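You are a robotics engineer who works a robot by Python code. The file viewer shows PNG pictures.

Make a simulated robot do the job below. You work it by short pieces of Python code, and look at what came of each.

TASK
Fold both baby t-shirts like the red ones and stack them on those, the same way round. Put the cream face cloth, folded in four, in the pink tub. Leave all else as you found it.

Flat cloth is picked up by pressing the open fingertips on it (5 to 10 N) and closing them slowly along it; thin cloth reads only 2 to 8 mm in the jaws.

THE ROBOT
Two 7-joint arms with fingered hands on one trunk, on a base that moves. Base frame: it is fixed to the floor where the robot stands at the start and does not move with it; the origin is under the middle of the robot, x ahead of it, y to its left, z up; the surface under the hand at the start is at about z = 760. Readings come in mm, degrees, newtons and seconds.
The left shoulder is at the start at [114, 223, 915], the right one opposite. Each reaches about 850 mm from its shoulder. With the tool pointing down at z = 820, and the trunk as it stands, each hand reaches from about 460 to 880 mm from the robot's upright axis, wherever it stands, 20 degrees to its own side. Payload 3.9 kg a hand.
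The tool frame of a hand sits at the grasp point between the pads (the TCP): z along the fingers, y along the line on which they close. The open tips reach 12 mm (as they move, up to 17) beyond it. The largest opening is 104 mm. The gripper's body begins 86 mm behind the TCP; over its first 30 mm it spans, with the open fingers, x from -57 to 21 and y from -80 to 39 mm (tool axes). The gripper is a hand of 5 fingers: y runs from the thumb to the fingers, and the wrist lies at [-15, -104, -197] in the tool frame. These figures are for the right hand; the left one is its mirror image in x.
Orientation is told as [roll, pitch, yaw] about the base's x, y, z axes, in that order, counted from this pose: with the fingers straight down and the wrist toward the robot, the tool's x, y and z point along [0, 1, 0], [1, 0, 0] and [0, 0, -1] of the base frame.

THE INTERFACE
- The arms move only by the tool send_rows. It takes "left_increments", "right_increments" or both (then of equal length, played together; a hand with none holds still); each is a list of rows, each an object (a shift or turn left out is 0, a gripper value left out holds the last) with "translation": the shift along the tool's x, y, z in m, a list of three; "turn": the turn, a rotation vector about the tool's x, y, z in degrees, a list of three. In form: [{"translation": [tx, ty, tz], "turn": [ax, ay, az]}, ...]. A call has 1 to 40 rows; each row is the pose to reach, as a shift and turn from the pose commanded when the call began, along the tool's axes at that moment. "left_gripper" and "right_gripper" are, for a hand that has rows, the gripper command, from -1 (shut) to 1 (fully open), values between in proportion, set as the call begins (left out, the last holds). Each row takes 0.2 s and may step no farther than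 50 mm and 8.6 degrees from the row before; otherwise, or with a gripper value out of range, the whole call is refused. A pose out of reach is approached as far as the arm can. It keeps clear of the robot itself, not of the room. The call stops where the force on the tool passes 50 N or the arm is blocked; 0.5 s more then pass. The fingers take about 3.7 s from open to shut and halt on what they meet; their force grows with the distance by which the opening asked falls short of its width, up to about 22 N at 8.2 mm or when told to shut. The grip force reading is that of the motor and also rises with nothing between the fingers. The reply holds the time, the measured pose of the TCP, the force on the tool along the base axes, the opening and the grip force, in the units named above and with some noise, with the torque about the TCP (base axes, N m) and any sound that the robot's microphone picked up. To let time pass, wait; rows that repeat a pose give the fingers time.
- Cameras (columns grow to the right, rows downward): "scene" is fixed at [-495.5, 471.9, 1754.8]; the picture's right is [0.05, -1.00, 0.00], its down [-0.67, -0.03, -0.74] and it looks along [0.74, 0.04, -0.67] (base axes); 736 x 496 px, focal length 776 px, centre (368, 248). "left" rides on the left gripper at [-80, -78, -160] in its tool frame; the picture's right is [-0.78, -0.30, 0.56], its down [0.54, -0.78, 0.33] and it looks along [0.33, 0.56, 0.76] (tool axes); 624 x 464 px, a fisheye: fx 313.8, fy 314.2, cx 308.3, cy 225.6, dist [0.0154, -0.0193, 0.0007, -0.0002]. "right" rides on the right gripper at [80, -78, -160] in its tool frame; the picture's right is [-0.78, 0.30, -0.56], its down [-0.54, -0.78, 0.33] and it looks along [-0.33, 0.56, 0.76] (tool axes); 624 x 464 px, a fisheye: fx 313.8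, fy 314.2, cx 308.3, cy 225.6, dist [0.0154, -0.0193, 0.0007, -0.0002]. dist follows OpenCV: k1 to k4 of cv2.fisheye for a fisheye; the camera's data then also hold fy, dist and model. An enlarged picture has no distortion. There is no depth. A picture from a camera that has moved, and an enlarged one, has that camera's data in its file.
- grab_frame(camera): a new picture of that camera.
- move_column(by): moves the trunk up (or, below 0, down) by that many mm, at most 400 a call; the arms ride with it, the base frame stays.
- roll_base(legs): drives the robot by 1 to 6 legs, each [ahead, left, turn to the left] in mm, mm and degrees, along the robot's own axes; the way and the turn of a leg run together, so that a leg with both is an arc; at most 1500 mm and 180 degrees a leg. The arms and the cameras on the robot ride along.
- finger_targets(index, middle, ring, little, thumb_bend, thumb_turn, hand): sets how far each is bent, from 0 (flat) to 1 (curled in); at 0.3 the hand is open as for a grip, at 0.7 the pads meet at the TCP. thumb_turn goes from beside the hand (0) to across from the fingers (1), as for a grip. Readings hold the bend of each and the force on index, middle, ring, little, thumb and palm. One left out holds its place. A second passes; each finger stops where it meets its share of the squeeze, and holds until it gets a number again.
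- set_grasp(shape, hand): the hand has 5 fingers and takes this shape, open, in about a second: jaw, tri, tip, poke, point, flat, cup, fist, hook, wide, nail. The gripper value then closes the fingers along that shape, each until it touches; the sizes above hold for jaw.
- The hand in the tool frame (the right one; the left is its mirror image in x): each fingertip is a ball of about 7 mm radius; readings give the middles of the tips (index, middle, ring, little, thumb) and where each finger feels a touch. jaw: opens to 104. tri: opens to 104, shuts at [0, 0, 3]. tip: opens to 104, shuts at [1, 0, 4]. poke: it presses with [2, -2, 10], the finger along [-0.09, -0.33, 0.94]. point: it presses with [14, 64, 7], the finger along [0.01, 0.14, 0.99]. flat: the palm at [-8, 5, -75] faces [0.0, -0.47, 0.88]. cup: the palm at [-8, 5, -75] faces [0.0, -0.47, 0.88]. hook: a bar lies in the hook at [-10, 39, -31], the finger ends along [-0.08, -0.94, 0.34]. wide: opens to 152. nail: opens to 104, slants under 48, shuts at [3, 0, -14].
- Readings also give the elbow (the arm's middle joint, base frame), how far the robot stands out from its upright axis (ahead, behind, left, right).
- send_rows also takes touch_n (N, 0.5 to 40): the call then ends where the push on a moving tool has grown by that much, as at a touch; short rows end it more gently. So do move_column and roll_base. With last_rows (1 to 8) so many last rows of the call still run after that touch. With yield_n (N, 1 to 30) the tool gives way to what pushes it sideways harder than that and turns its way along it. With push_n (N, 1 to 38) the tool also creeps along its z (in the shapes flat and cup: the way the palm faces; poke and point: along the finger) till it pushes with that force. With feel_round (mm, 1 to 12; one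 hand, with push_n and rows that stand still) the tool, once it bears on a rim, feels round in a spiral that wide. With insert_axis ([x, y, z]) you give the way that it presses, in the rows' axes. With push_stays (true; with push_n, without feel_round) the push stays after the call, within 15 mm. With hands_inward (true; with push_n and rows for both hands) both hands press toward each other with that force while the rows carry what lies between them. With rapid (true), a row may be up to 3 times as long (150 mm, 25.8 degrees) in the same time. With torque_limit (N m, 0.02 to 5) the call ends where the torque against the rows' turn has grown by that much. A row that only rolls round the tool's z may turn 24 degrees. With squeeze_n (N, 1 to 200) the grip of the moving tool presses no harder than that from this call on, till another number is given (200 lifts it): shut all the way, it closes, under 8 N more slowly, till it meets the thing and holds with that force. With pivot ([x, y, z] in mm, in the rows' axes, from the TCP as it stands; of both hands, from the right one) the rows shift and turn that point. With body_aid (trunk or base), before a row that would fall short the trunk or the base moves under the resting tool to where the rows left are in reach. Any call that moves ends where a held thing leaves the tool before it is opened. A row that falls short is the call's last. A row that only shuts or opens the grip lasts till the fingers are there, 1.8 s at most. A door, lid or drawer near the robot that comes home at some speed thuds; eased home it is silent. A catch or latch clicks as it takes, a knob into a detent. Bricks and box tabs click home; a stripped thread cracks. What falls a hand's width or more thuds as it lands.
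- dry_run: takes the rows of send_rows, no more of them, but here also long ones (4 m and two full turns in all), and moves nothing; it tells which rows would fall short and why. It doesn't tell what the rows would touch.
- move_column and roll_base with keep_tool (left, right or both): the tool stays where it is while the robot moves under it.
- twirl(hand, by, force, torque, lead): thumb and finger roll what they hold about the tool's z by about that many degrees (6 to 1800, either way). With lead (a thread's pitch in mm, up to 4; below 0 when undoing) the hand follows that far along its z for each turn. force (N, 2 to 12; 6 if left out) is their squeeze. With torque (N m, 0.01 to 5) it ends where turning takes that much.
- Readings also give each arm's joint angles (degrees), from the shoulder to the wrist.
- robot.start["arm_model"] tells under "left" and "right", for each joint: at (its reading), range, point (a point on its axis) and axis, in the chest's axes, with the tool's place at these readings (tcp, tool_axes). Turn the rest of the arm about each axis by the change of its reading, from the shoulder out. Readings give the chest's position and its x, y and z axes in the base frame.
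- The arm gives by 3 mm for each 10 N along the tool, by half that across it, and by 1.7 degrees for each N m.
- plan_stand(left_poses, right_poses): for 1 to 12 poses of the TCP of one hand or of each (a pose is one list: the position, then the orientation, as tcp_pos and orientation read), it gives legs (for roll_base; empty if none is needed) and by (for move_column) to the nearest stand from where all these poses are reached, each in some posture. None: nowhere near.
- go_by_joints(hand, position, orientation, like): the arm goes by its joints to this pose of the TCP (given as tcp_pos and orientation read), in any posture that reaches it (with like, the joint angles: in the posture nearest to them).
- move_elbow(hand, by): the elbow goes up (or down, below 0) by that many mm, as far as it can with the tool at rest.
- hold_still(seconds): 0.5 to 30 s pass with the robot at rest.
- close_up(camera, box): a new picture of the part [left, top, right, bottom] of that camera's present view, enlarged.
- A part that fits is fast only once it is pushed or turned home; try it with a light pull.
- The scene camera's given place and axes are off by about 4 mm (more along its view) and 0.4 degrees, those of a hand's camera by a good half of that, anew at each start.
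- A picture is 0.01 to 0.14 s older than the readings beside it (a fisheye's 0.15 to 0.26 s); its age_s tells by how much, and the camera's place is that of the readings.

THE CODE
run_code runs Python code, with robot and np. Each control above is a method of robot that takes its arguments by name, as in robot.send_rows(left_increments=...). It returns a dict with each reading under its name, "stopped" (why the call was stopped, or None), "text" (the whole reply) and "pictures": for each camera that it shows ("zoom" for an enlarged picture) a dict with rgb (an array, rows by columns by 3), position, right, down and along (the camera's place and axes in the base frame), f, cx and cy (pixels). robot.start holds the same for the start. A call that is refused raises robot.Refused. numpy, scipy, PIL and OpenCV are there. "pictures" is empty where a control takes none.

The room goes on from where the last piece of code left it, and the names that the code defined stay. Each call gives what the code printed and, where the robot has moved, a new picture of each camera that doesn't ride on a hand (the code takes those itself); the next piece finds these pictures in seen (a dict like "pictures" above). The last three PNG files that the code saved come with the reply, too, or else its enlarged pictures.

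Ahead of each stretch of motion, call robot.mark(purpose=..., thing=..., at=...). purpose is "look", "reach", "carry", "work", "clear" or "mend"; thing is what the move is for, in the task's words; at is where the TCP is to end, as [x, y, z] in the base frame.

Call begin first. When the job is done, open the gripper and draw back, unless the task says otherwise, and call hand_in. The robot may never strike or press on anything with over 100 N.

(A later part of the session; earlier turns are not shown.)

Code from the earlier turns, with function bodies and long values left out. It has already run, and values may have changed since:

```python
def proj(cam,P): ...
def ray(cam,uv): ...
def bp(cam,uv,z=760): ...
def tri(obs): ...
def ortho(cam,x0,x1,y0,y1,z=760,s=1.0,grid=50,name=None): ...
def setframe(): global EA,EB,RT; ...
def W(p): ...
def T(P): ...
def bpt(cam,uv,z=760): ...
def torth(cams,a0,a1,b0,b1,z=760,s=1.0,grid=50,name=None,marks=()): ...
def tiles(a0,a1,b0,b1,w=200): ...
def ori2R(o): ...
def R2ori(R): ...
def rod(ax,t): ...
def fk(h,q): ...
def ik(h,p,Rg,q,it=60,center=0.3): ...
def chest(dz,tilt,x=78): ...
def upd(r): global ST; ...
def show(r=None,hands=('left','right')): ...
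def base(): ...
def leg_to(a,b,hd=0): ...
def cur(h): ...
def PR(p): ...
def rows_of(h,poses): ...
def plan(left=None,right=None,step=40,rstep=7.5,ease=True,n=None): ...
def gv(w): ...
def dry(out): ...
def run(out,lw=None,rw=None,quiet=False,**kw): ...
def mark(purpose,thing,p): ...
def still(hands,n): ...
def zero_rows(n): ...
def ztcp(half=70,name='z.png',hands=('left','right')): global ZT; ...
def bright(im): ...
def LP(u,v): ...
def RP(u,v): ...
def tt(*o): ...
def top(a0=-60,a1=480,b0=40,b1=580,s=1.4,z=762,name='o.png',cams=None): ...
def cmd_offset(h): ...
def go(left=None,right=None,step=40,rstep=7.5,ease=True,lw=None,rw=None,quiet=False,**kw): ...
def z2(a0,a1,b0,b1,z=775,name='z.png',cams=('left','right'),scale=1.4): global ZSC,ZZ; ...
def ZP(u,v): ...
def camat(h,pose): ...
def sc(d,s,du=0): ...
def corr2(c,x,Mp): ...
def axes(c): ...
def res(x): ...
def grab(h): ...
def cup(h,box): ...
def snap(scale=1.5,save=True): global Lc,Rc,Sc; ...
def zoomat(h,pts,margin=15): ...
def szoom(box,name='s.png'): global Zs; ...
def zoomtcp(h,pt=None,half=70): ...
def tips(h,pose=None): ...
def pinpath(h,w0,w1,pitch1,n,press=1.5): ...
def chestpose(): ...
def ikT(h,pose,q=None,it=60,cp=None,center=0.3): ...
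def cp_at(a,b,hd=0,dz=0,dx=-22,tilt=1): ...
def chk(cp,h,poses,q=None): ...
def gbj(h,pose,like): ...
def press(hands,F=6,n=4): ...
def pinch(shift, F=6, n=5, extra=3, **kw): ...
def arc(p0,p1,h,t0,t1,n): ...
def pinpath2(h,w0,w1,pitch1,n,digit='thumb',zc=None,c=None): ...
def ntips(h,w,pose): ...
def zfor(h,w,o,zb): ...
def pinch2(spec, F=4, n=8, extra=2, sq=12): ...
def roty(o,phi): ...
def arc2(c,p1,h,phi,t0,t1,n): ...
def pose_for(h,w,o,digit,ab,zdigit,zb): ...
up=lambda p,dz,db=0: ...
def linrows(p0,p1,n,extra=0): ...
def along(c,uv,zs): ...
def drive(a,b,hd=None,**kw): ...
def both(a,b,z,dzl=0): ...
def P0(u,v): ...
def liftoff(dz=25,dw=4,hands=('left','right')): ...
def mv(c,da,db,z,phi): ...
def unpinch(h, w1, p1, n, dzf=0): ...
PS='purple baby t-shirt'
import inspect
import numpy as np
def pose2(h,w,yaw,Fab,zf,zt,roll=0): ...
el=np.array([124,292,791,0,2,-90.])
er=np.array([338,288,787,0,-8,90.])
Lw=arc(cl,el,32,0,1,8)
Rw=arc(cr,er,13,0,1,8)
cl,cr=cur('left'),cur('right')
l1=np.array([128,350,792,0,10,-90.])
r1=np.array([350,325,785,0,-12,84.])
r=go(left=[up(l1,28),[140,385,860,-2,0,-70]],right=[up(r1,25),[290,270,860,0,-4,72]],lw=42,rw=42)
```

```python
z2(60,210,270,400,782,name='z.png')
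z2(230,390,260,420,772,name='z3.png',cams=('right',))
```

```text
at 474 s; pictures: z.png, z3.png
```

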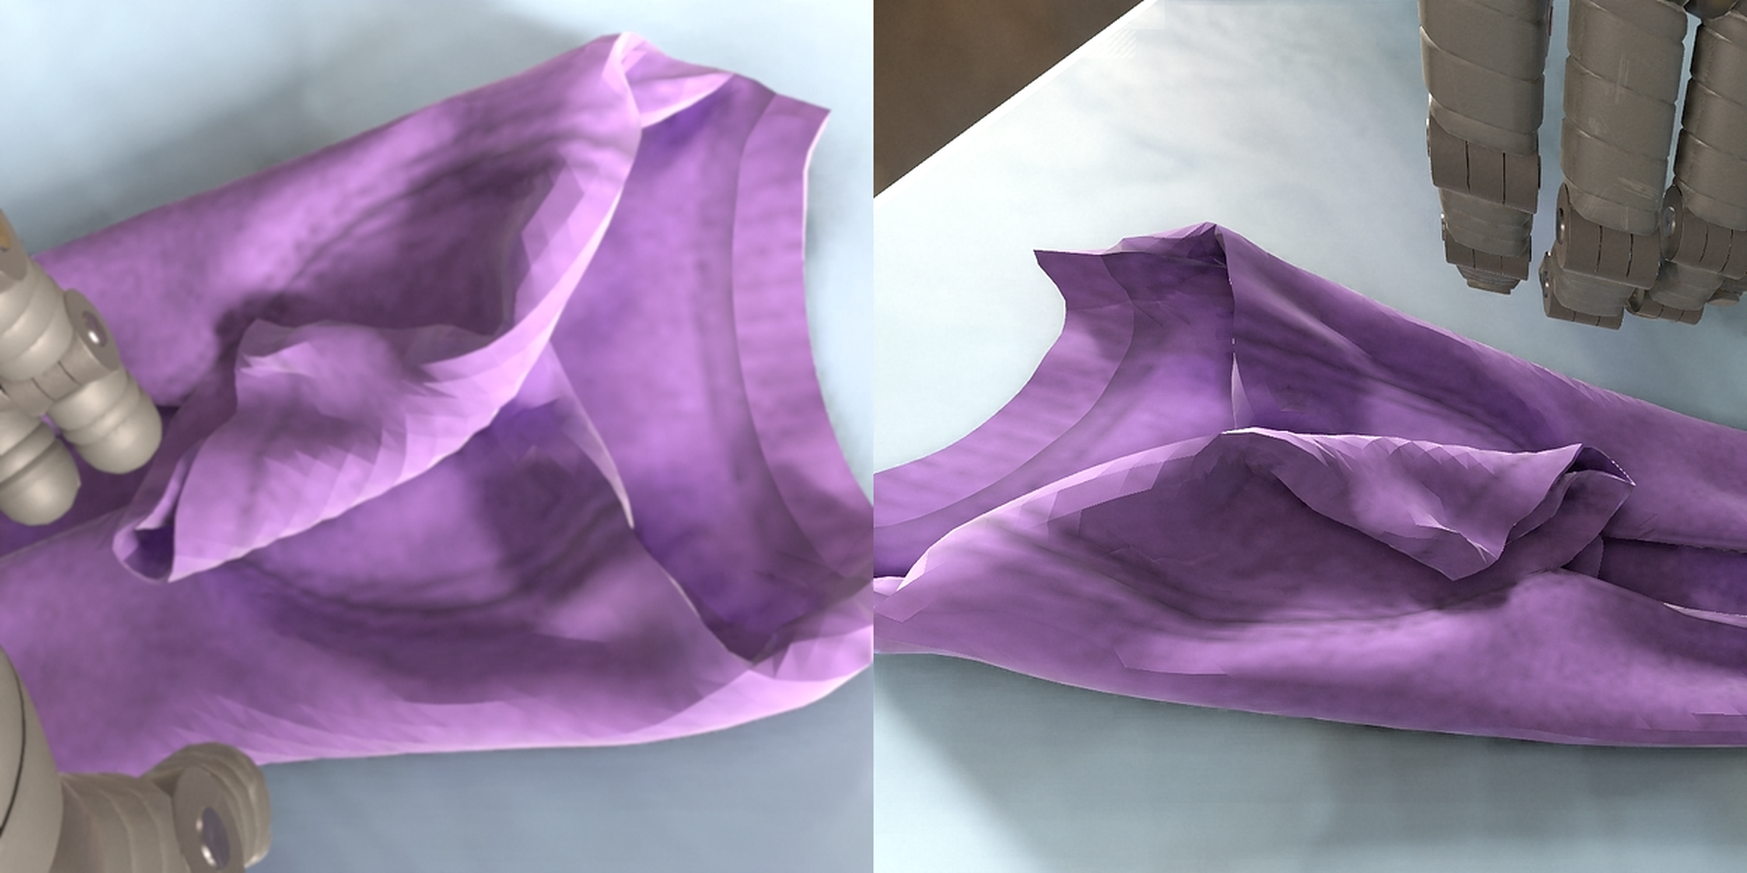

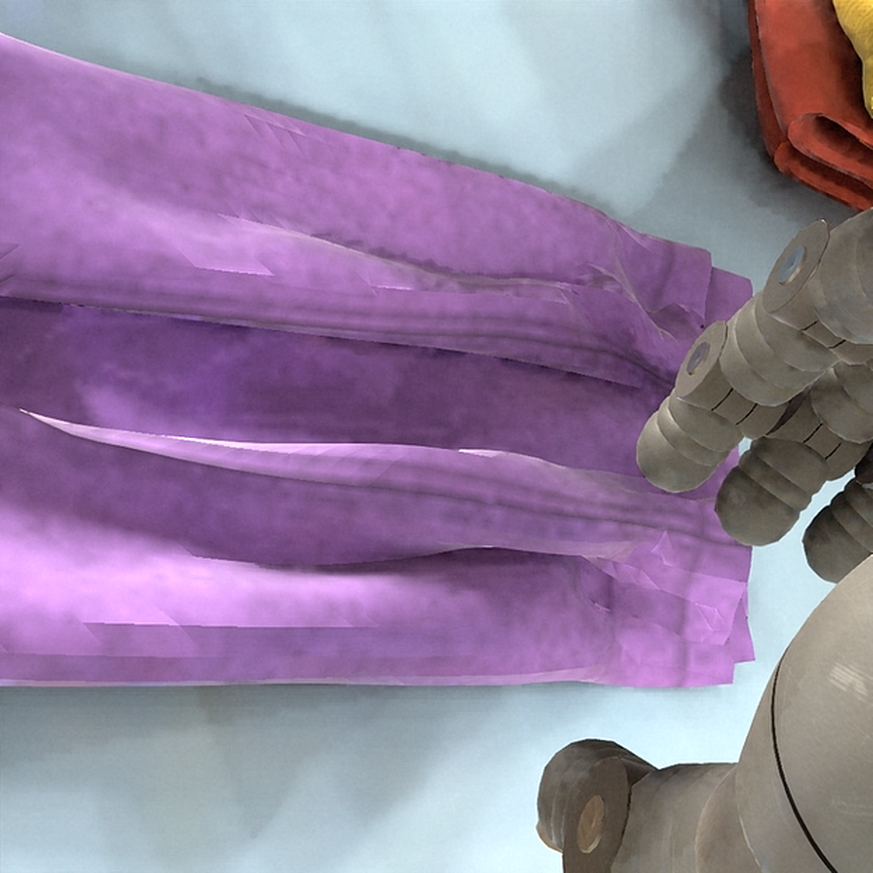

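```python
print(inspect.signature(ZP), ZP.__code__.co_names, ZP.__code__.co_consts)
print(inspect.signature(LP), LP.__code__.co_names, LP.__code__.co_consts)
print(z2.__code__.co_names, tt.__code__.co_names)
z2(60,210,270,400,782,name='z.png')
```

```text
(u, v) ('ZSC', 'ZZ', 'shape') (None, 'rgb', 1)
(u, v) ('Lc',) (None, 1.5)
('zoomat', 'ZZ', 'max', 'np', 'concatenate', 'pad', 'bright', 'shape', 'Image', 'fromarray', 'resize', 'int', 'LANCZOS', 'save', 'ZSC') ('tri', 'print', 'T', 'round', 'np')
at 474 s; pictures: z.png
```

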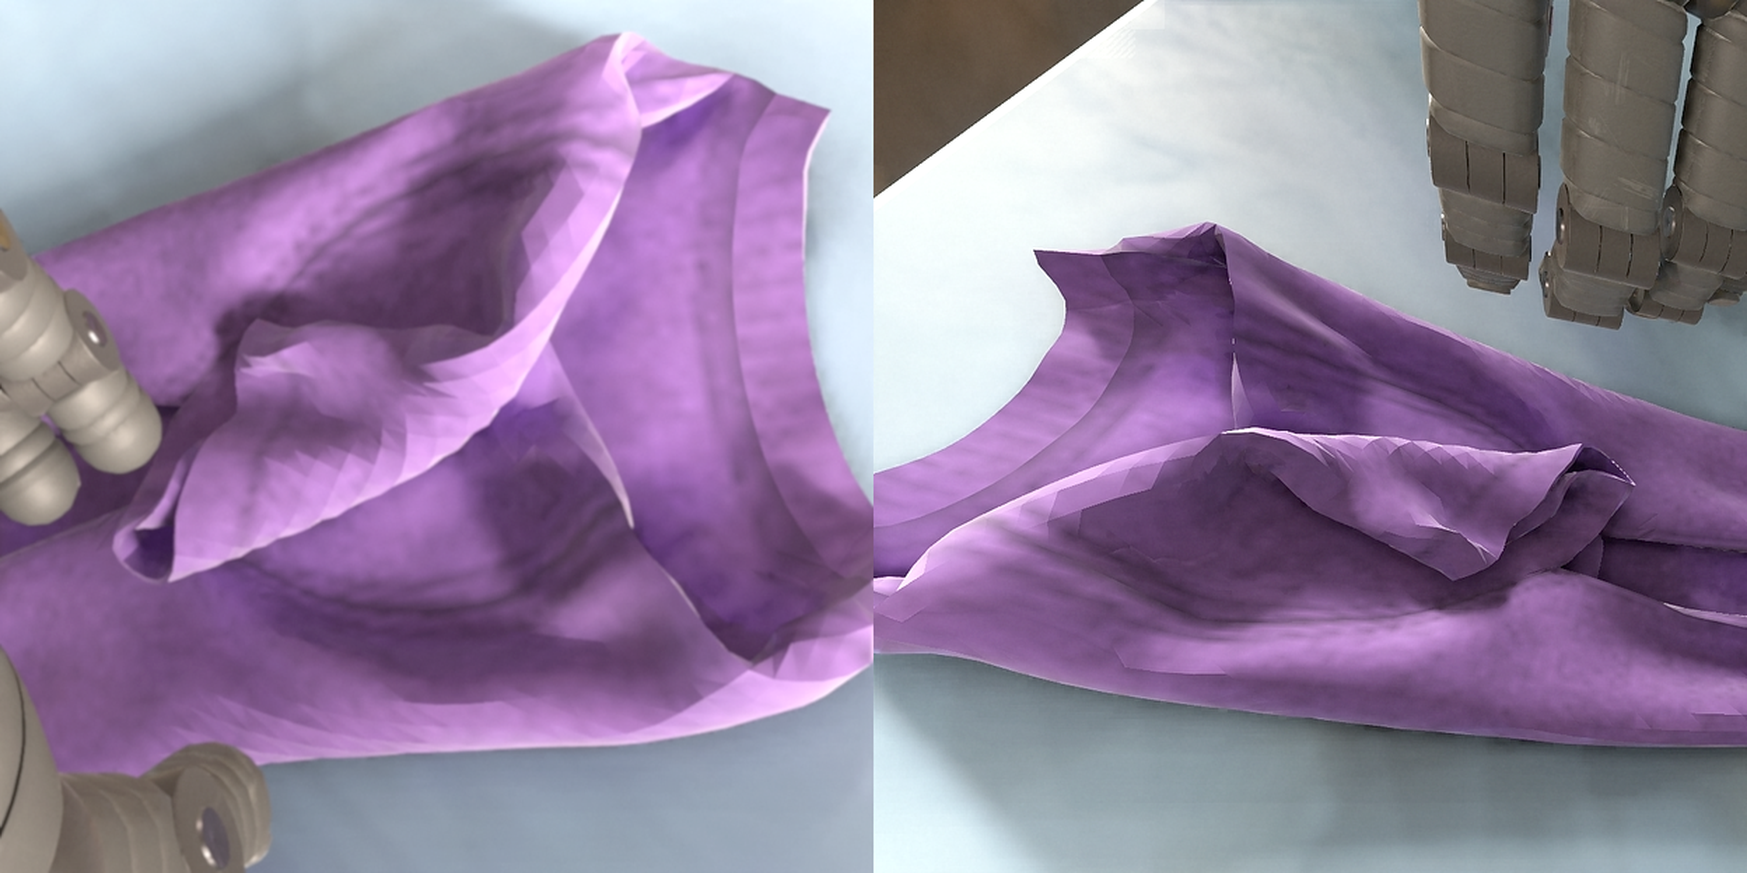

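```python
for nm,a,b in [('cuff low',(116,540),(1634,484)),('cuff low2',(170,581),(1581,445)),('cuff top',(258,320),(1453,579)),('cuff top2',(240,360),(1496,558)),('peak',(520,385),(1245,430)),('collar L',(872,560),(1035,251)),('shoulder L',(872,640),(1215,224)),('sleeveL',(633,525),(1233,345))]:
    print(nm,end=' '); tt(ZP(*a),ZP(*b))
```

```text
cuff low [187. 349. 783.] [0.1 0.1]
cuff low2 [171. 359. 784.] [2.8 2.8]
cuff top [152. 303. 778.] [1.2 1.2]
cuff top2 [159. 312. 778.] [0.3 0.3]
peak [ 98. 331. 779.] [1.4 1.4]
collar L [ 46. 369. 774.] [4.2 4.2]
shoulder L [ 59. 389. 779.] [8. 8.]
sleeveL [ 84. 359. 774.] [1.4 1.4]
at 474 s; pictures: none, as the robot has not moved
```

```python
pl=pose_for('left',42,[-8,-6,-22],'fingers',(94,376),'thumb',767)
pr=pose_for('right',42,[8,-6,24],'fingers',(99,277),'thumb',767)
print(np.round(pl,1),np.round(pr,1))
print(np.round(ntips('left',42,pl)));print(np.round(ntips('right',42,pr)))
Lw=[[100,400,850,-6,-4,-42],up(pl,35),pl]
Rw=[[150,250,855,5,-5,45],up(pr,35),pr]
P=plan(left=Lw,right=Rw)
print(dry(P))
# preview of end of the half fold
c=pl.copy(); c[0]+=18; c[4]=-10
e=arc2(c,[342,404,800],106,46,0,1,8)[-1]
print(np.round(e,1)); print(np.round(ntips('left',0,e))); e2=np.array(e)+[24,0,0,0,0,0]; print(np.round(ntips('left',26,e2)))
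```

```text
[ 67.  384.8 779.9  -8.   -6.  -22. ] [ 72.4 267.2 779.9   8.   -6.   24. ]
[[ 91. 368. 780.]
 [ 97. 384. 777.]
 [104. 399. 779.]
 [111. 415. 789.]
 [ 41. 395. 774.]]
[[ 95. 285. 780.]
 [103. 269. 777.]
 [110. 254. 779.]
 [117. 239. 789.]
 [ 47. 256. 774.]]
every row is in reach
left fingertips at the last pose, as now bent (base frame): [[266.0, 616.0, 780.0], [266.0, 633.0, 777.0], [266.0, 650.0, 779.0], [265.0, 667.0, 789.0], [209.0, 620.0, 774.0]]
right fingertips at the last pose, as now bent (base frame): [[306.0, 543.0, 780.0], [319.0, 532.0, 778.0], [333.0, 521.0, 779.0], [345.0, 510.0, 789.0], [273.0, 496.0, 774.0]]
[342.  404.  800.  -26.6  32.4 -25.9]
[[344. 395. 795.]
 [347. 411. 789.]
 [353. 426. 785.]
 [364. 442. 788.]
 [334. 406. 802.]]
[[378. 390. 789.]
 [381. 406. 782.]
 [387. 421. 778.]
 [398. 437. 781.]
 [349. 411. 809.]]
at 474 s; pictures: scene
```

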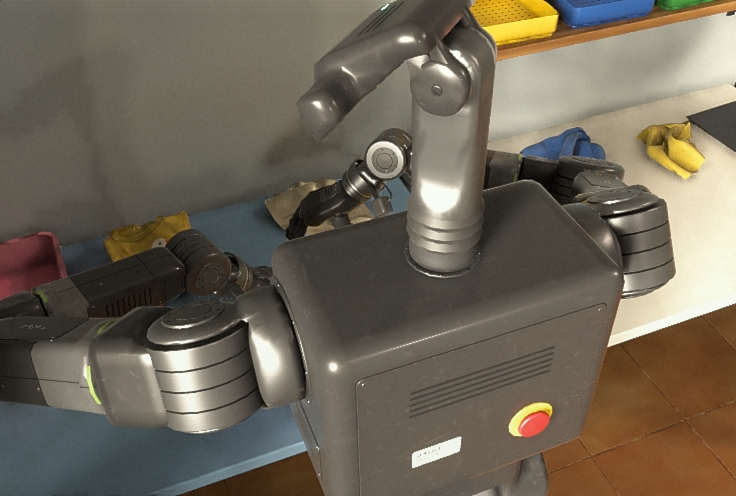

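```python
mark('reach',PS,pr)
r=go(left=Lw,right=Rw,lw=42,rw=42)
ztcp(70)
```

```text
t 476.6 stopped None
left tab [ 64.4 384.9 780.7] ori [ -7.7  -6.1 -22.1] F [-0.6, -0.2, 0.8] w 41.0 gf 0.1 ff [0.0, 0.1, 0.1, 0.0, 0.1, 0.0] q [26, 51, -83, 133, -8, -61, 74]
right tab [ 70.7 267.3 780.2] ori [ 8.1 -6.  23.9] F [0.0, 0.1, 0.0] w 41.4 gf 0.0 ff [0.0, 0.0, 0.0, 0.0, 0.0, 0.0] q [17, 39, -71, 129, -4, -64, 60]
at 477 s; pictures: scene, z.png
```

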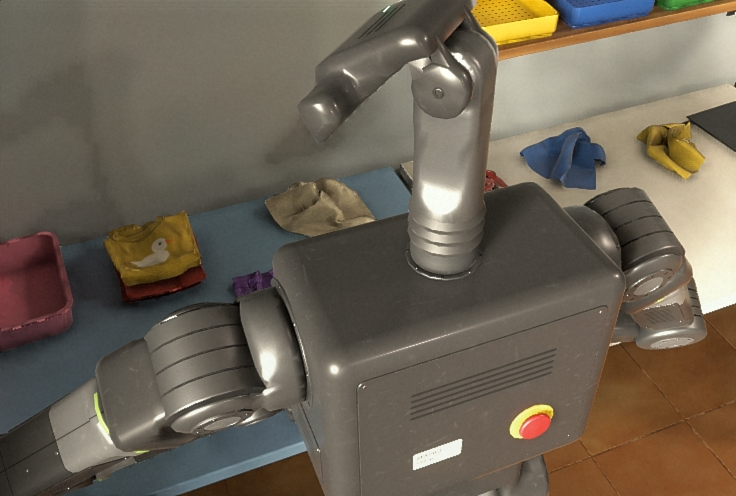

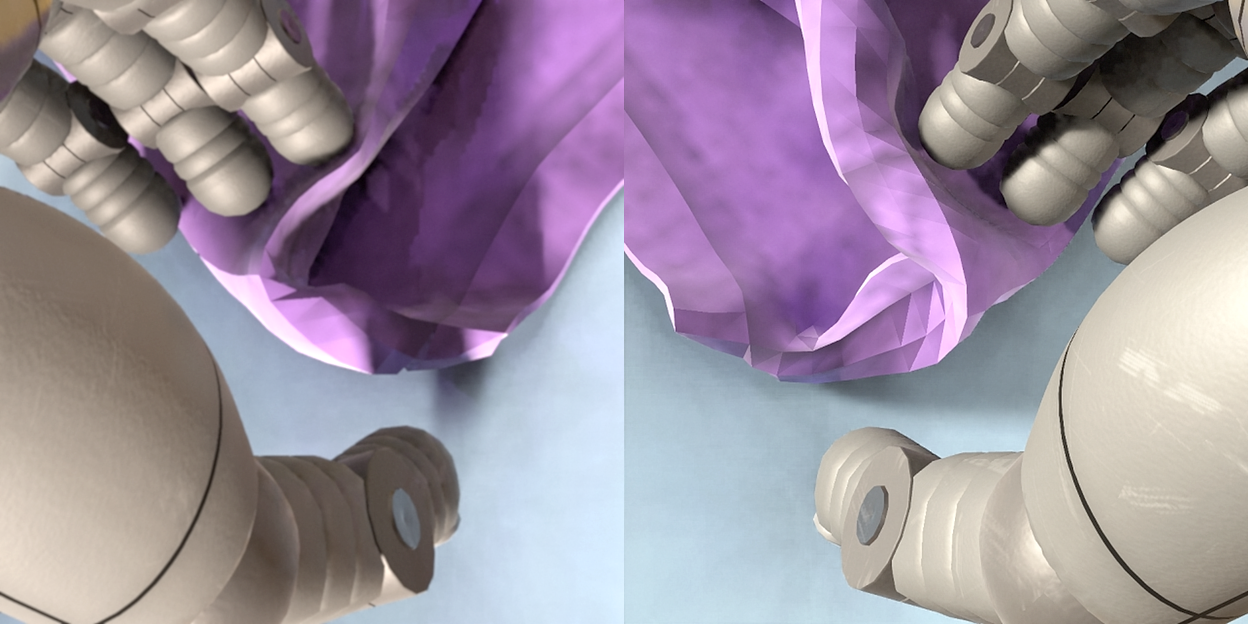

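```python
mark('work',PS,cur('left'))
r=press(['left','right'],F=5,n=4)
show(r)
r=pinch2({'right':('fingers',-12),'left':('fingers',-12)},F=4,n=8,extra=2,sq=14)
ztcp(70)
```

```text
t 477.8 stopped None
left tab [ 65.3 383.8 775.9] ori [ -7.6  -6.2 -22.1] F [-0.6, -0.1, 0.9] w 41.0 gf 0.0 ff [0.1, 0.0, 0.0, 0.0, 0.1, 0.1] q [26, 50, -83, 132, -8, -60, 75]
right tab [ 71.2 268.9 775.2] ori [ 8.2 -6.  23.9] F [0.4, -0.9, 5.7] w 41.8 gf 0.1 ff [0.0, 0.0, 0.1, 0.0, 5.3, 0.0] q [17, 39, -71, 128, -4, -63, 60]
t 480.3 stopped None
right tab [ 93.9 279.5 776. ] ori [  8.1 -12.1  24.1] F [0.0, -0.3, 3.6] w 0.0 gf 13.7 ff [0.0, 0.1, 0.1, 0.0, 0.0, 0.0] q [16, 38, -70, 125, -10, -57, 61]
left tab [ 87.4 374.  776.4] ori [ -7.9 -11.7 -22.1] F [-1.2, -0.6, 3.3] w 0.0 gf 13.7 ff [0.0, 0.0, 0.0, 0.0, 0.0, 0.1] q [25, 49, -82, 129, -14, -56, 76]
at 480 s; pictures: scene, z.png
```

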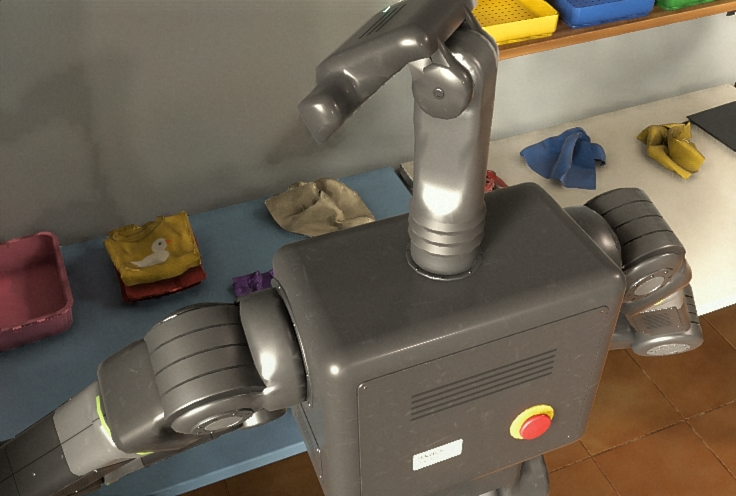

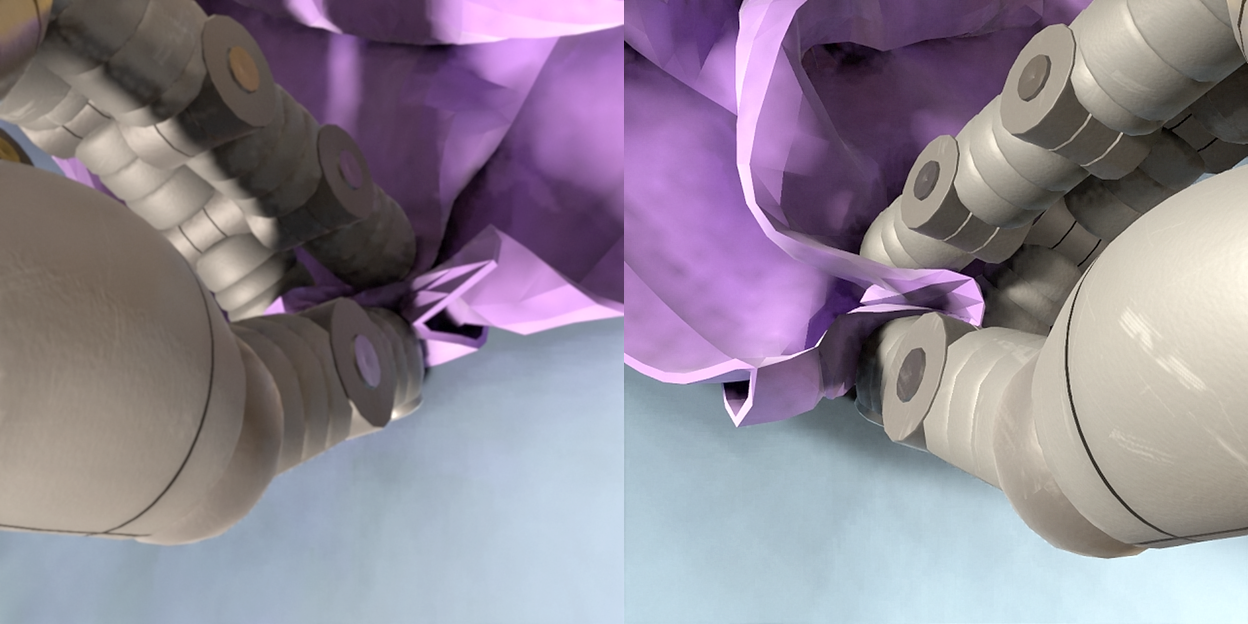

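```python
cl,cr=cur('left'),cur('right')
EL=[338,402,800]; ER=[344,292,800]
Lw=arc2(cl,EL,102,46,0,1,12); Rw=arc2(cr,ER,102,46,0,1,12)
print(np.round(Lw[-1]),np.round(Rw[-1]))
def handpts(h,p,w=0):
    # rough outline of little-finger side in the table frame
    s=1 if h=='left' else -1
    t=np.array(ntips(h,w,p)); loc=np.array([[57*s,45,-45],[57*s,55,-75],[57*s,39,-100],[57*s,30,-129],[57*s,-60,-100]],float)
    R=np.array(ori2R(p[3:]))
    return np.vstack([t,np.array(p[:3])+loc@R.T])
print(np.round(handpts('left',np.array(Lw[-1])+[24,0,0,0,0,0],26)))
print(dry(plan(left=Lw,right=Rw)))
```

```text
[338. 402. 800. -26.  31. -25.] [344. 292. 800.  28.  30.  27.]
[[374. 388. 789.]
 [377. 404. 783.]
 [383. 419. 779.]
 [394. 435. 782.]
 [344. 409. 808.]
 [434. 446. 790.]
 [460. 449. 808.]
 [463. 460. 835.]
 [474. 469. 862.]
 [386. 496. 886.]]
every row is in reach
left fingertips at the last pose, as now bent (base frame): [[482.0, 746.0, 793.0], [478.0, 760.0, 788.0], [473.0, 777.0, 788.0], [477.0, 796.0, 790.0], [467.0, 750.0, 801.0]]
right fingertips at the last pose, as now bent (base frame): [[528.0, 659.0, 794.0], [536.0, 647.0, 789.0], [546.0, 632.0, 786.0], [564.0, 623.0, 789.0], [523.0, 645.0, 800.0]]
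at 480 s; pictures: scene
```

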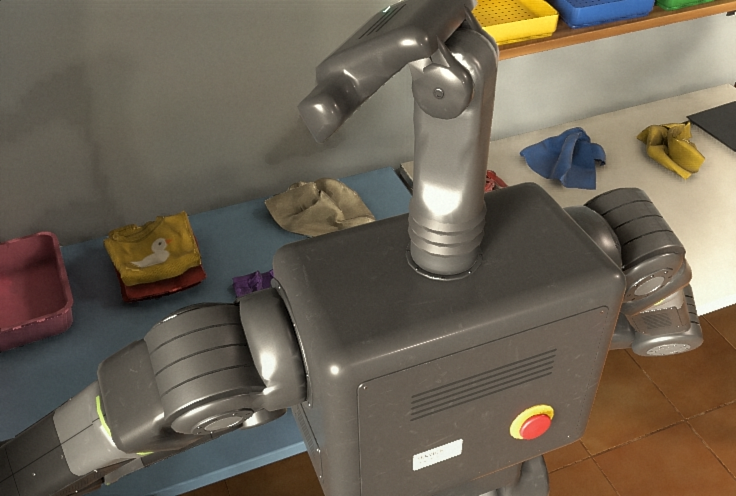

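```python
EL=[338,399,800]; ER=[344,290,800]
Lw=arc2(cl,EL,102,38,0,1,12); Rw=arc2(cr,ER,102,38,0,1,12)
print(np.round(handpts('left',np.array(Lw[-1])+[24,0,0,0,0,0],26)))
mark('work',PS,EL+[0,0,0])
r=go(left=Lw[:8],right=Rw[:8],step=30)
snap(); top(100,450,150,520,2,768)
```

```text
[[375. 385. 791.]
 [379. 401. 785.]
 [386. 416. 782.]
 [396. 432. 786.]
 [343. 406. 806.]
 [435. 443. 800.]
 [458. 446. 822.]
 [457. 457. 849.]
 [464. 466. 877.]
 [374. 493. 889.]]
t 483.0 stopped None
left tab [277.  393.2 881. ] ori [-17.6  11.8 -22.2] F [-0.2, -1.0, 0.4] w 0.0 gf 14.9 ff [0.0, 0.0, 0.1, 0.0, 0.1, 0.0] q [62, 40, -71, 98, 66, -62, 40]
right tab [283.2 287.2 880.9] ori [18.6 11.2 24. ] F [-0.2, 0.6, -0.2] w 0.0 gf 13.5 ff [0.1, 0.0, 0.0, 0.1, 0.0, 0.1] q [51, 23, -56, 92, 54, -73, 36]
at 484 s; pictures: scene, hands.png, o.png
```

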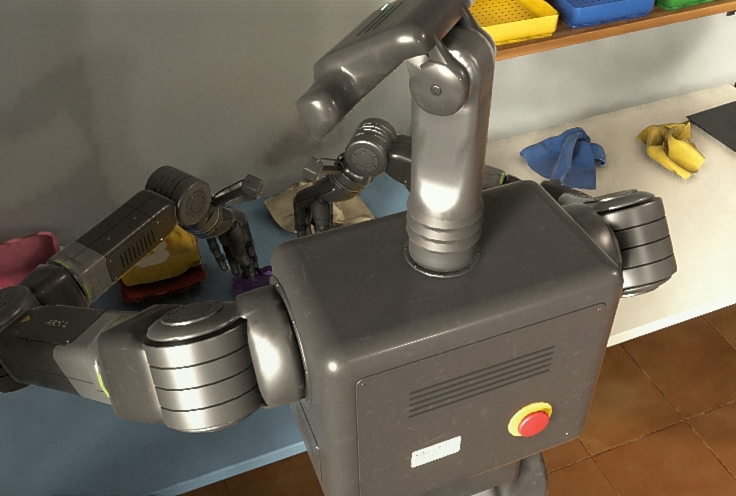

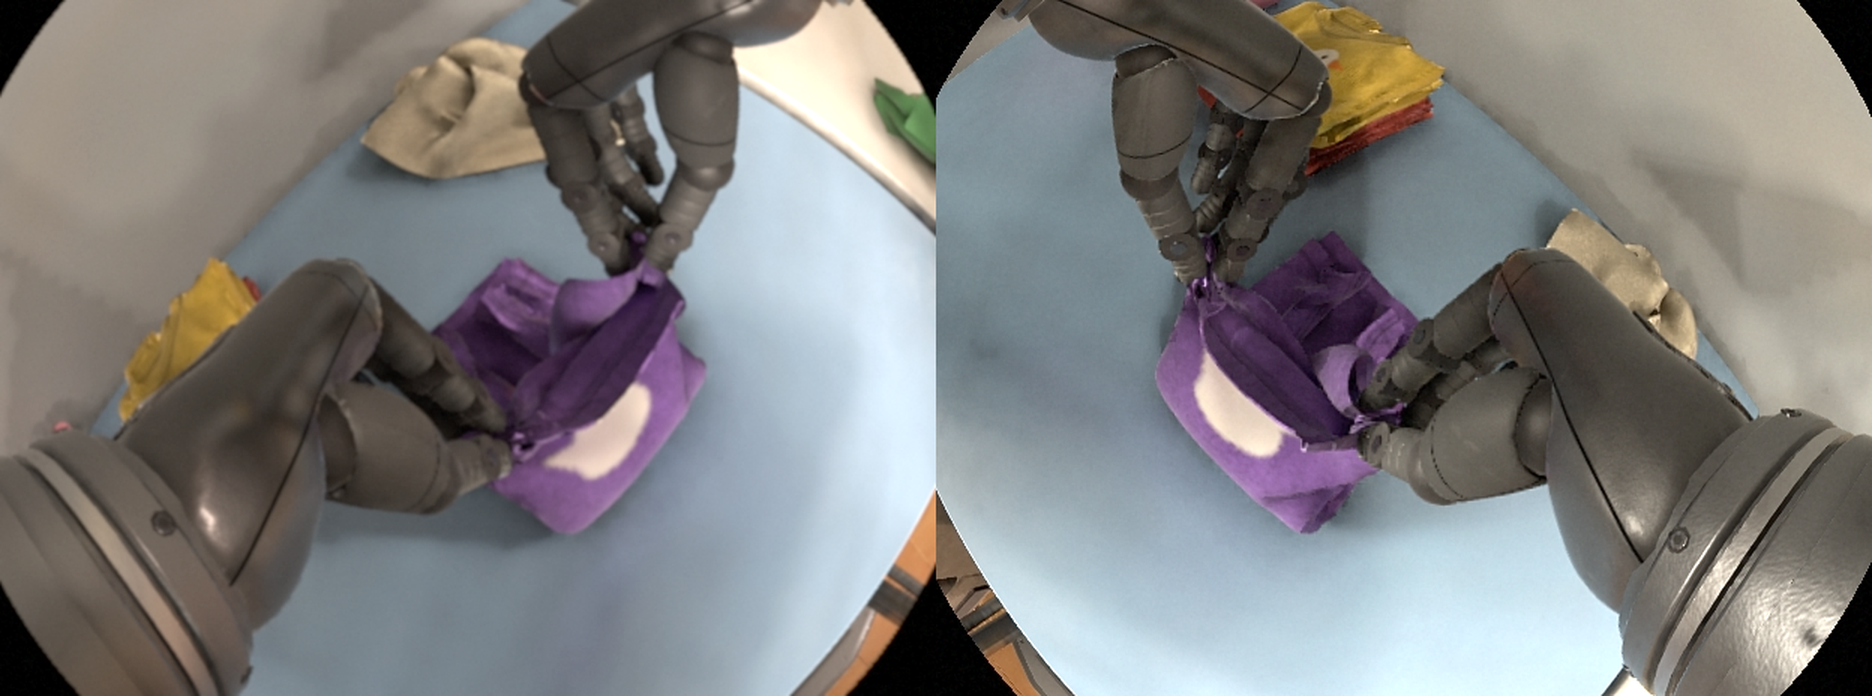

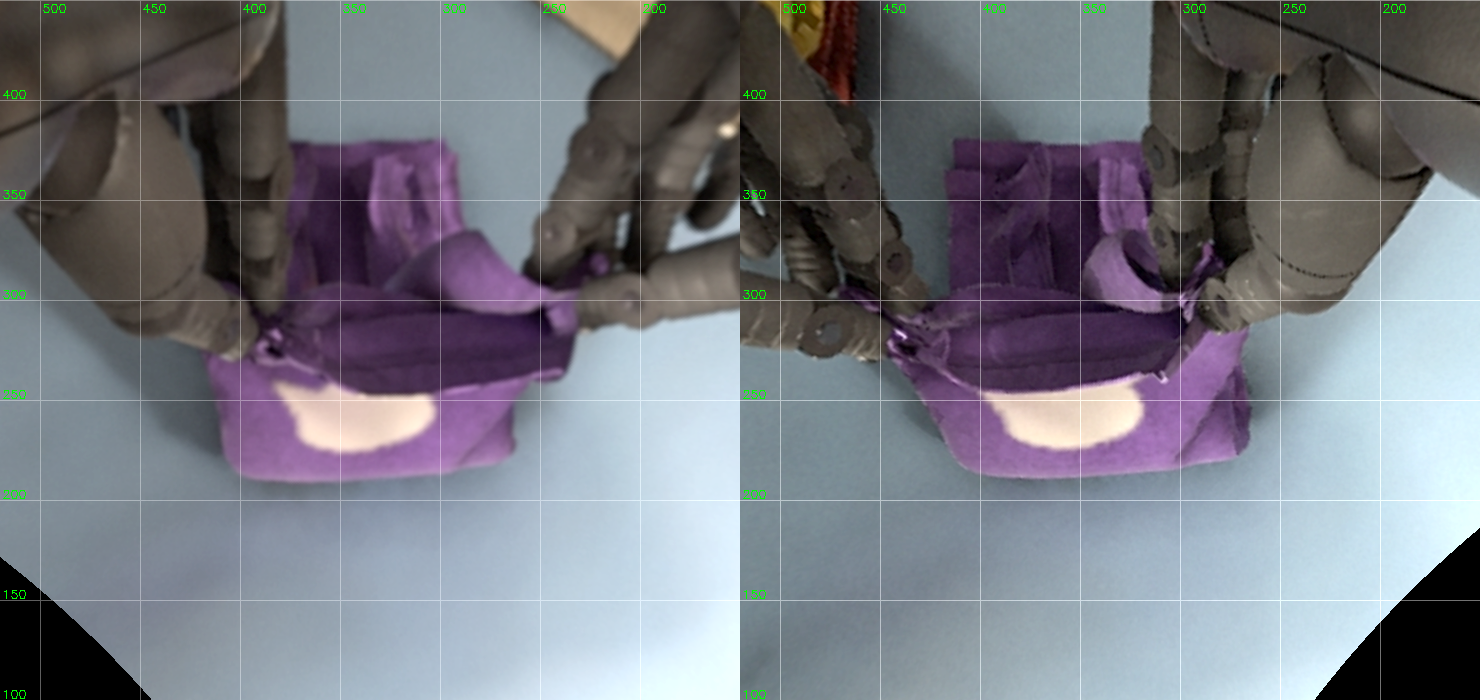

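```python
L2=np.array(Lw[8:]); R2=np.array(Rw[8:])
k=np.array([1,2,3,4])/4
L2[:,0]+=4*k; R2[:,0]+=4*k
r=go(left=L2.tolist(),right=R2.tolist(),step=25)
snap(); top(100,450,150,520,2,780)
```

```text
t 486.0 stopped None
left tab [341.9 399.7 799.9] ori [-22.3  23.5 -23.5] F [0.2, -0.9, 0.8] w 0.0 gf 13.8 ff [0.0, 0.1, 0.0, 0.0, 0.0, 0.0] q [62, 23, -70, 57, 80, -64, 15]
right tab [348.2 289.  799.6] ori [23.7 22.8 25.3] F [-0.1, 0.7, 0.2] w 0.0 gf 14.2 ff [0.0, 0.0, 0.1, 0.0, 0.1, 0.1] q [57, 7, -54, 47, 64, -69, 13]
at 486 s; pictures: scene, hands.png, o.png
```

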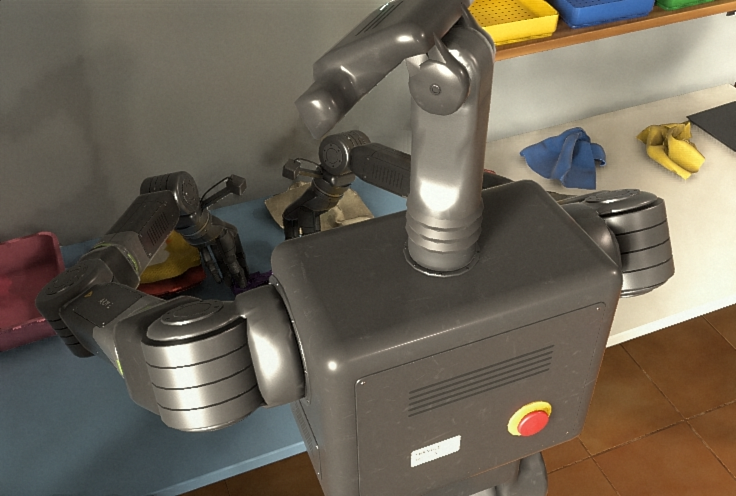

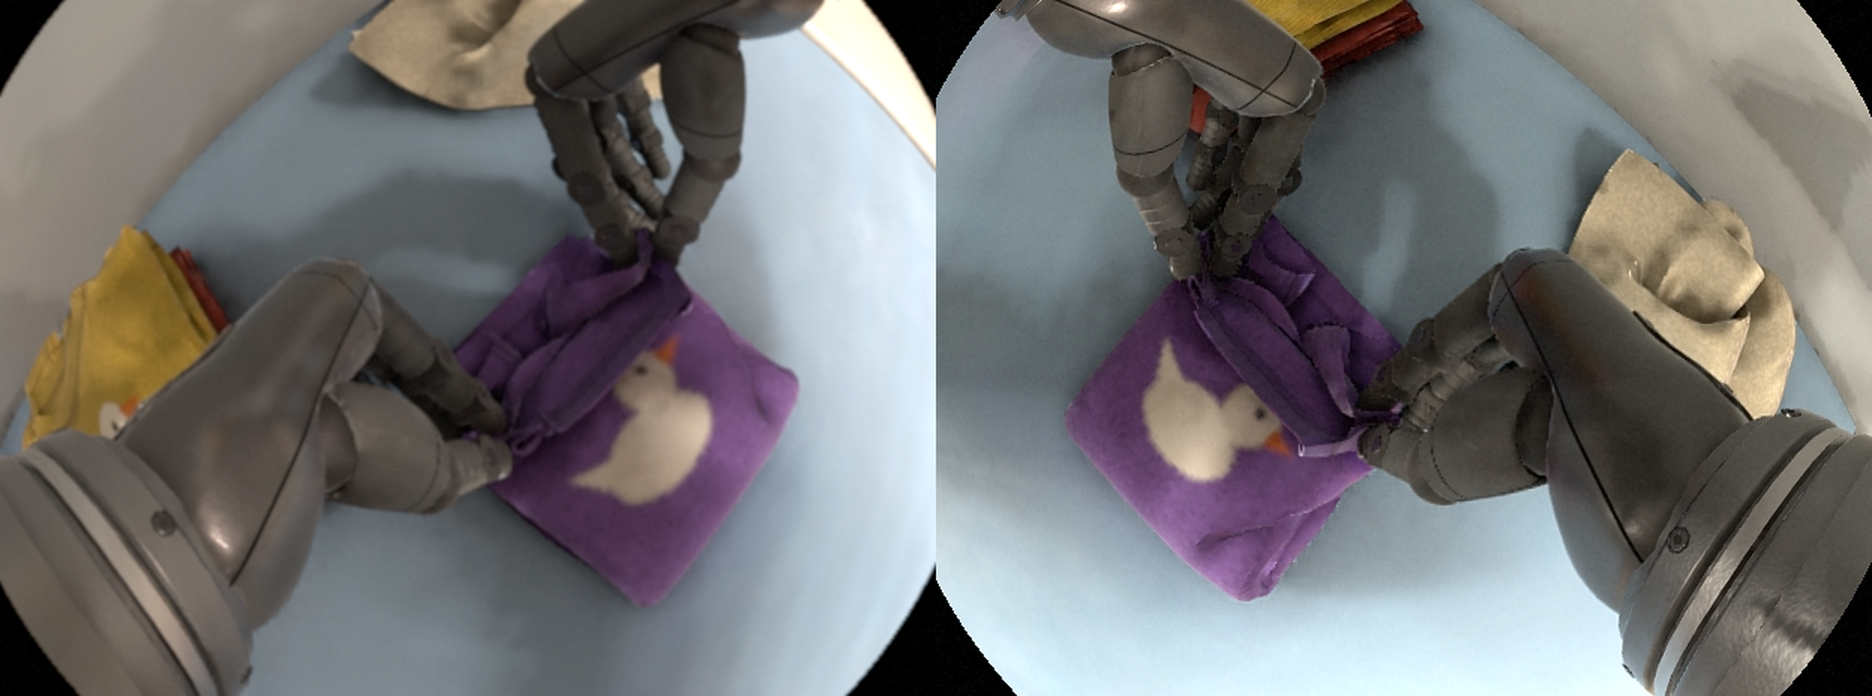

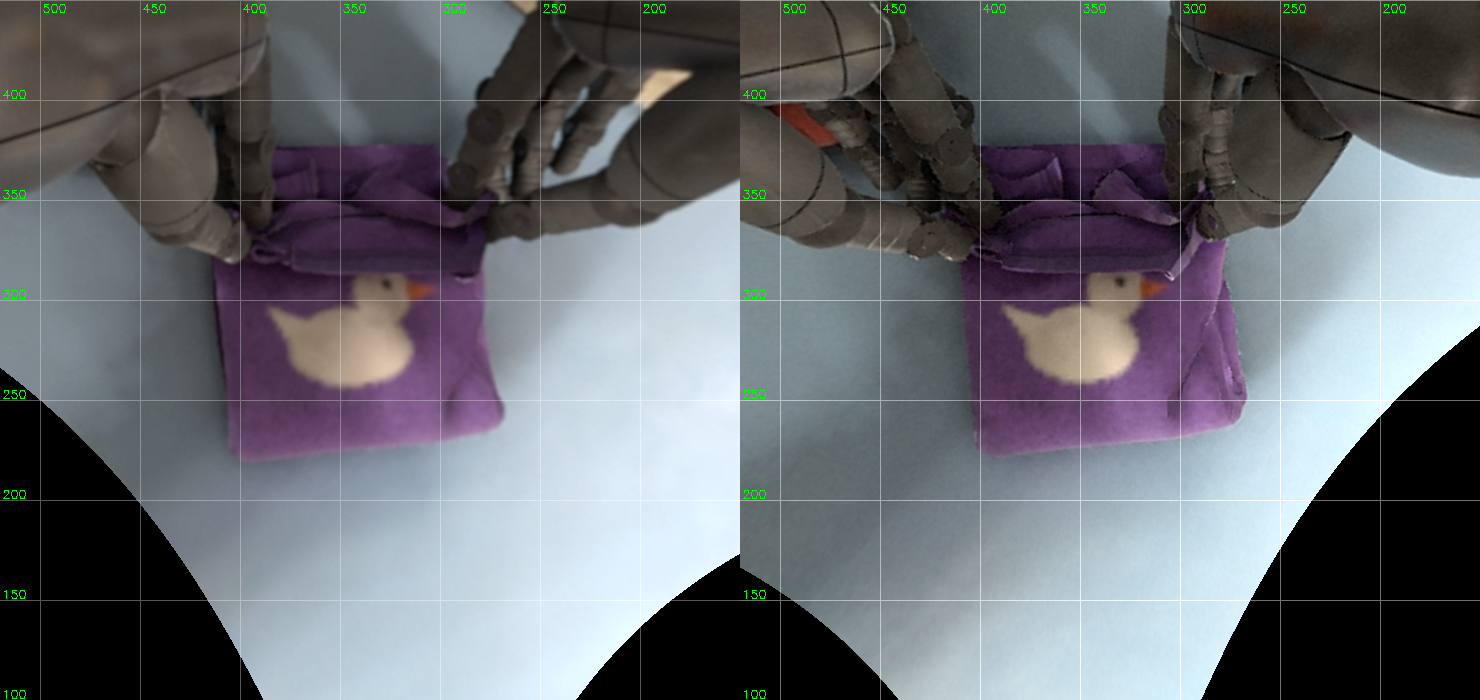

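```python
cl,cr=cur('left'),cur('right')
l1=cl+np.array([28,-2,-2,3,-8,0]); r1=cr+np.array([28,0,-2,-3,-8,0])
print(np.round(handpts('left',l1,26)))
mark('clear',PS,up(l1,60))
r=run({'left':linrows(cl,l1,6),'right':linrows(cr,r1,6)},lw=26,rw=26,quiet=True)
r=go(left=[up(l1,30),[345,405,865,-12,2,-22]],right=[up(r1,30),[350,282,865,12,2,24]],lw=40,rw=40)
snap(); top(100,450,150,520,2,785)
```

```text
[[384. 384. 791.]
 [389. 399. 785.]
 [397. 414. 783.]
 [406. 430. 789.]
 [351. 405. 801.]
 [443. 441. 809.]
 [463. 443. 833.]
 [458. 454. 860.]
 [460. 464. 889.]
 [370. 492. 887.]]
t 489.7 stopped None
left tab [343.4 405.5 865.3] ori [-12.1   1.8 -21.8] F [-0.2, -0.3, 0.7] w 40.0 gf 0.2 ff [0.0, 0.1, 0.0, 0.0, 0.0, 0.0] q [61, 37, -72, 89, 59, -52, 34]
right tab [349.7 280.7 865.6] ori [12.5  1.8 23.7] F [0.2, 0.2, 0.0] w 39.2 gf 0.1 ff [0.0, 0.0, 0.1, 0.0, 0.0, 0.0] q [53, 21, -58, 82, 48, -62, 29]
at 490 s; pictures: scene, hands.png, o.png
```

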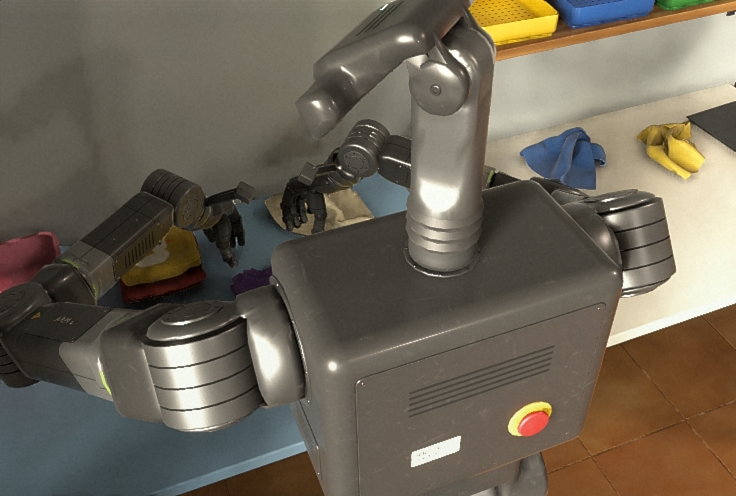

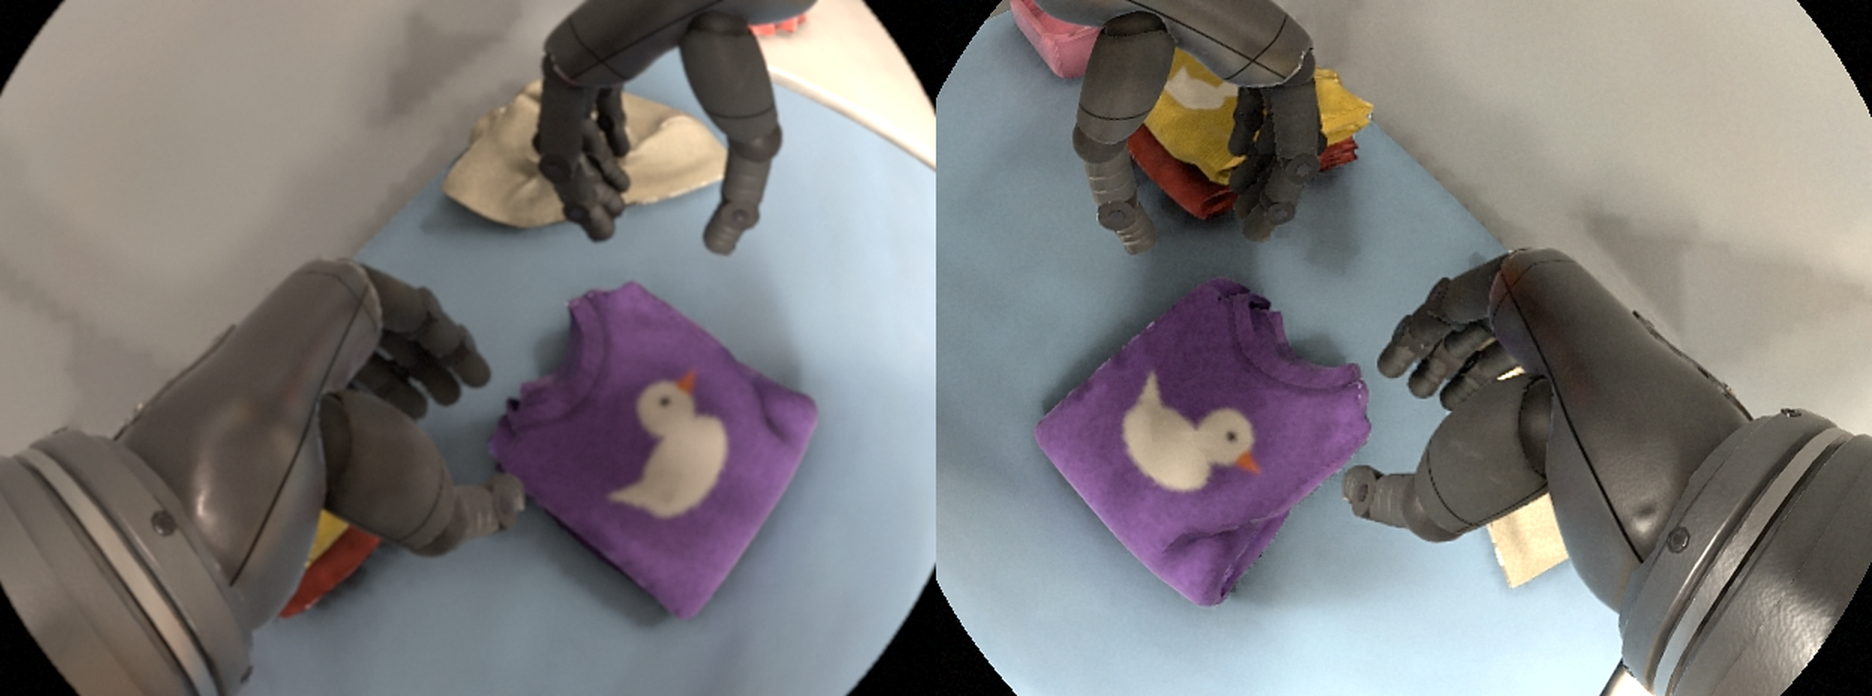

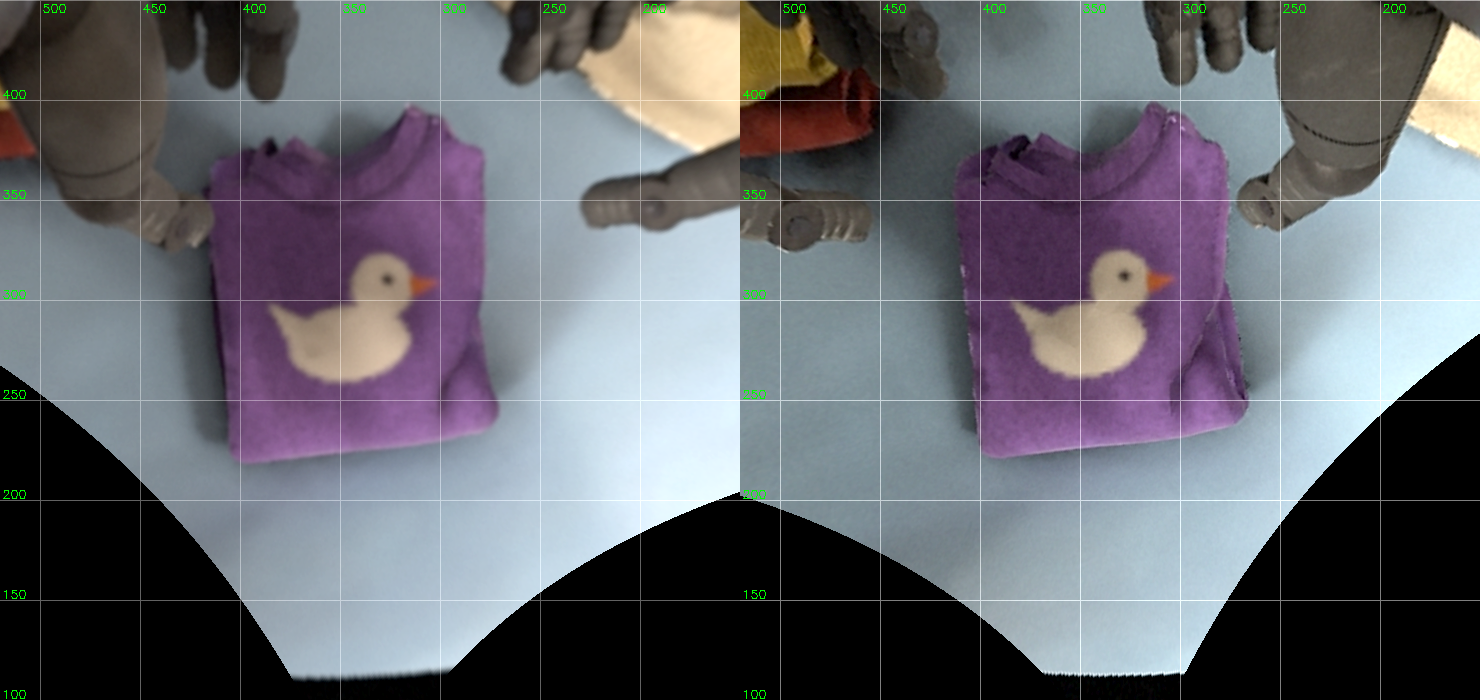

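```python
pl=pose_for('left',52,[-8,-9,-16],'fingers',(269,380),'thumb',768)
pr=pose_for('right',52,[8,-9,26],'fingers',(279,302),'thumb',768)
print(np.round(pl,1),np.round(pr,1))
print(np.round(ntips('left',52,pl)));print(np.round(ntips('right',52,pr)))
Lw=[[270,395,850,-9,-6,-18],up(pl,32),pl]
Rw=[[280,285,850,9,-6,25],up(pr,32),pr]
print(dry(plan(left=Lw,right=Rw)))
```

```text
[236.5 387.3 783.2  -8.   -9.  -16. ] [248.3 289.1 783.2   8.   -9.   26. ]
[[267. 372. 785.]
 [271. 388. 783.]
 [277. 404. 784.]
 [281. 421. 794.]
 [205. 396. 775.]]
[[275. 309. 785.]
 [283. 295. 783.]
 [291. 280. 784.]
 [298. 264. 794.]
 [219. 275. 775.]]
every row is in reach
left fingertips at the last pose, as now bent (base frame): [[420.0, 692.0, 784.0], [418.0, 709.0, 782.0], [417.0, 726.0, 783.0], [413.0, 742.0, 793.0], [366.0, 690.0, 776.0]]
right fingertips at the last pose, as now bent (base frame): [[456.0, 636.0, 783.0], [469.0, 625.0, 781.0], [482.0, 616.0, 782.0], [496.0, 605.0, 793.0], [426.0, 590.0, 775.0]]
at 490 s; pictures: scene
```

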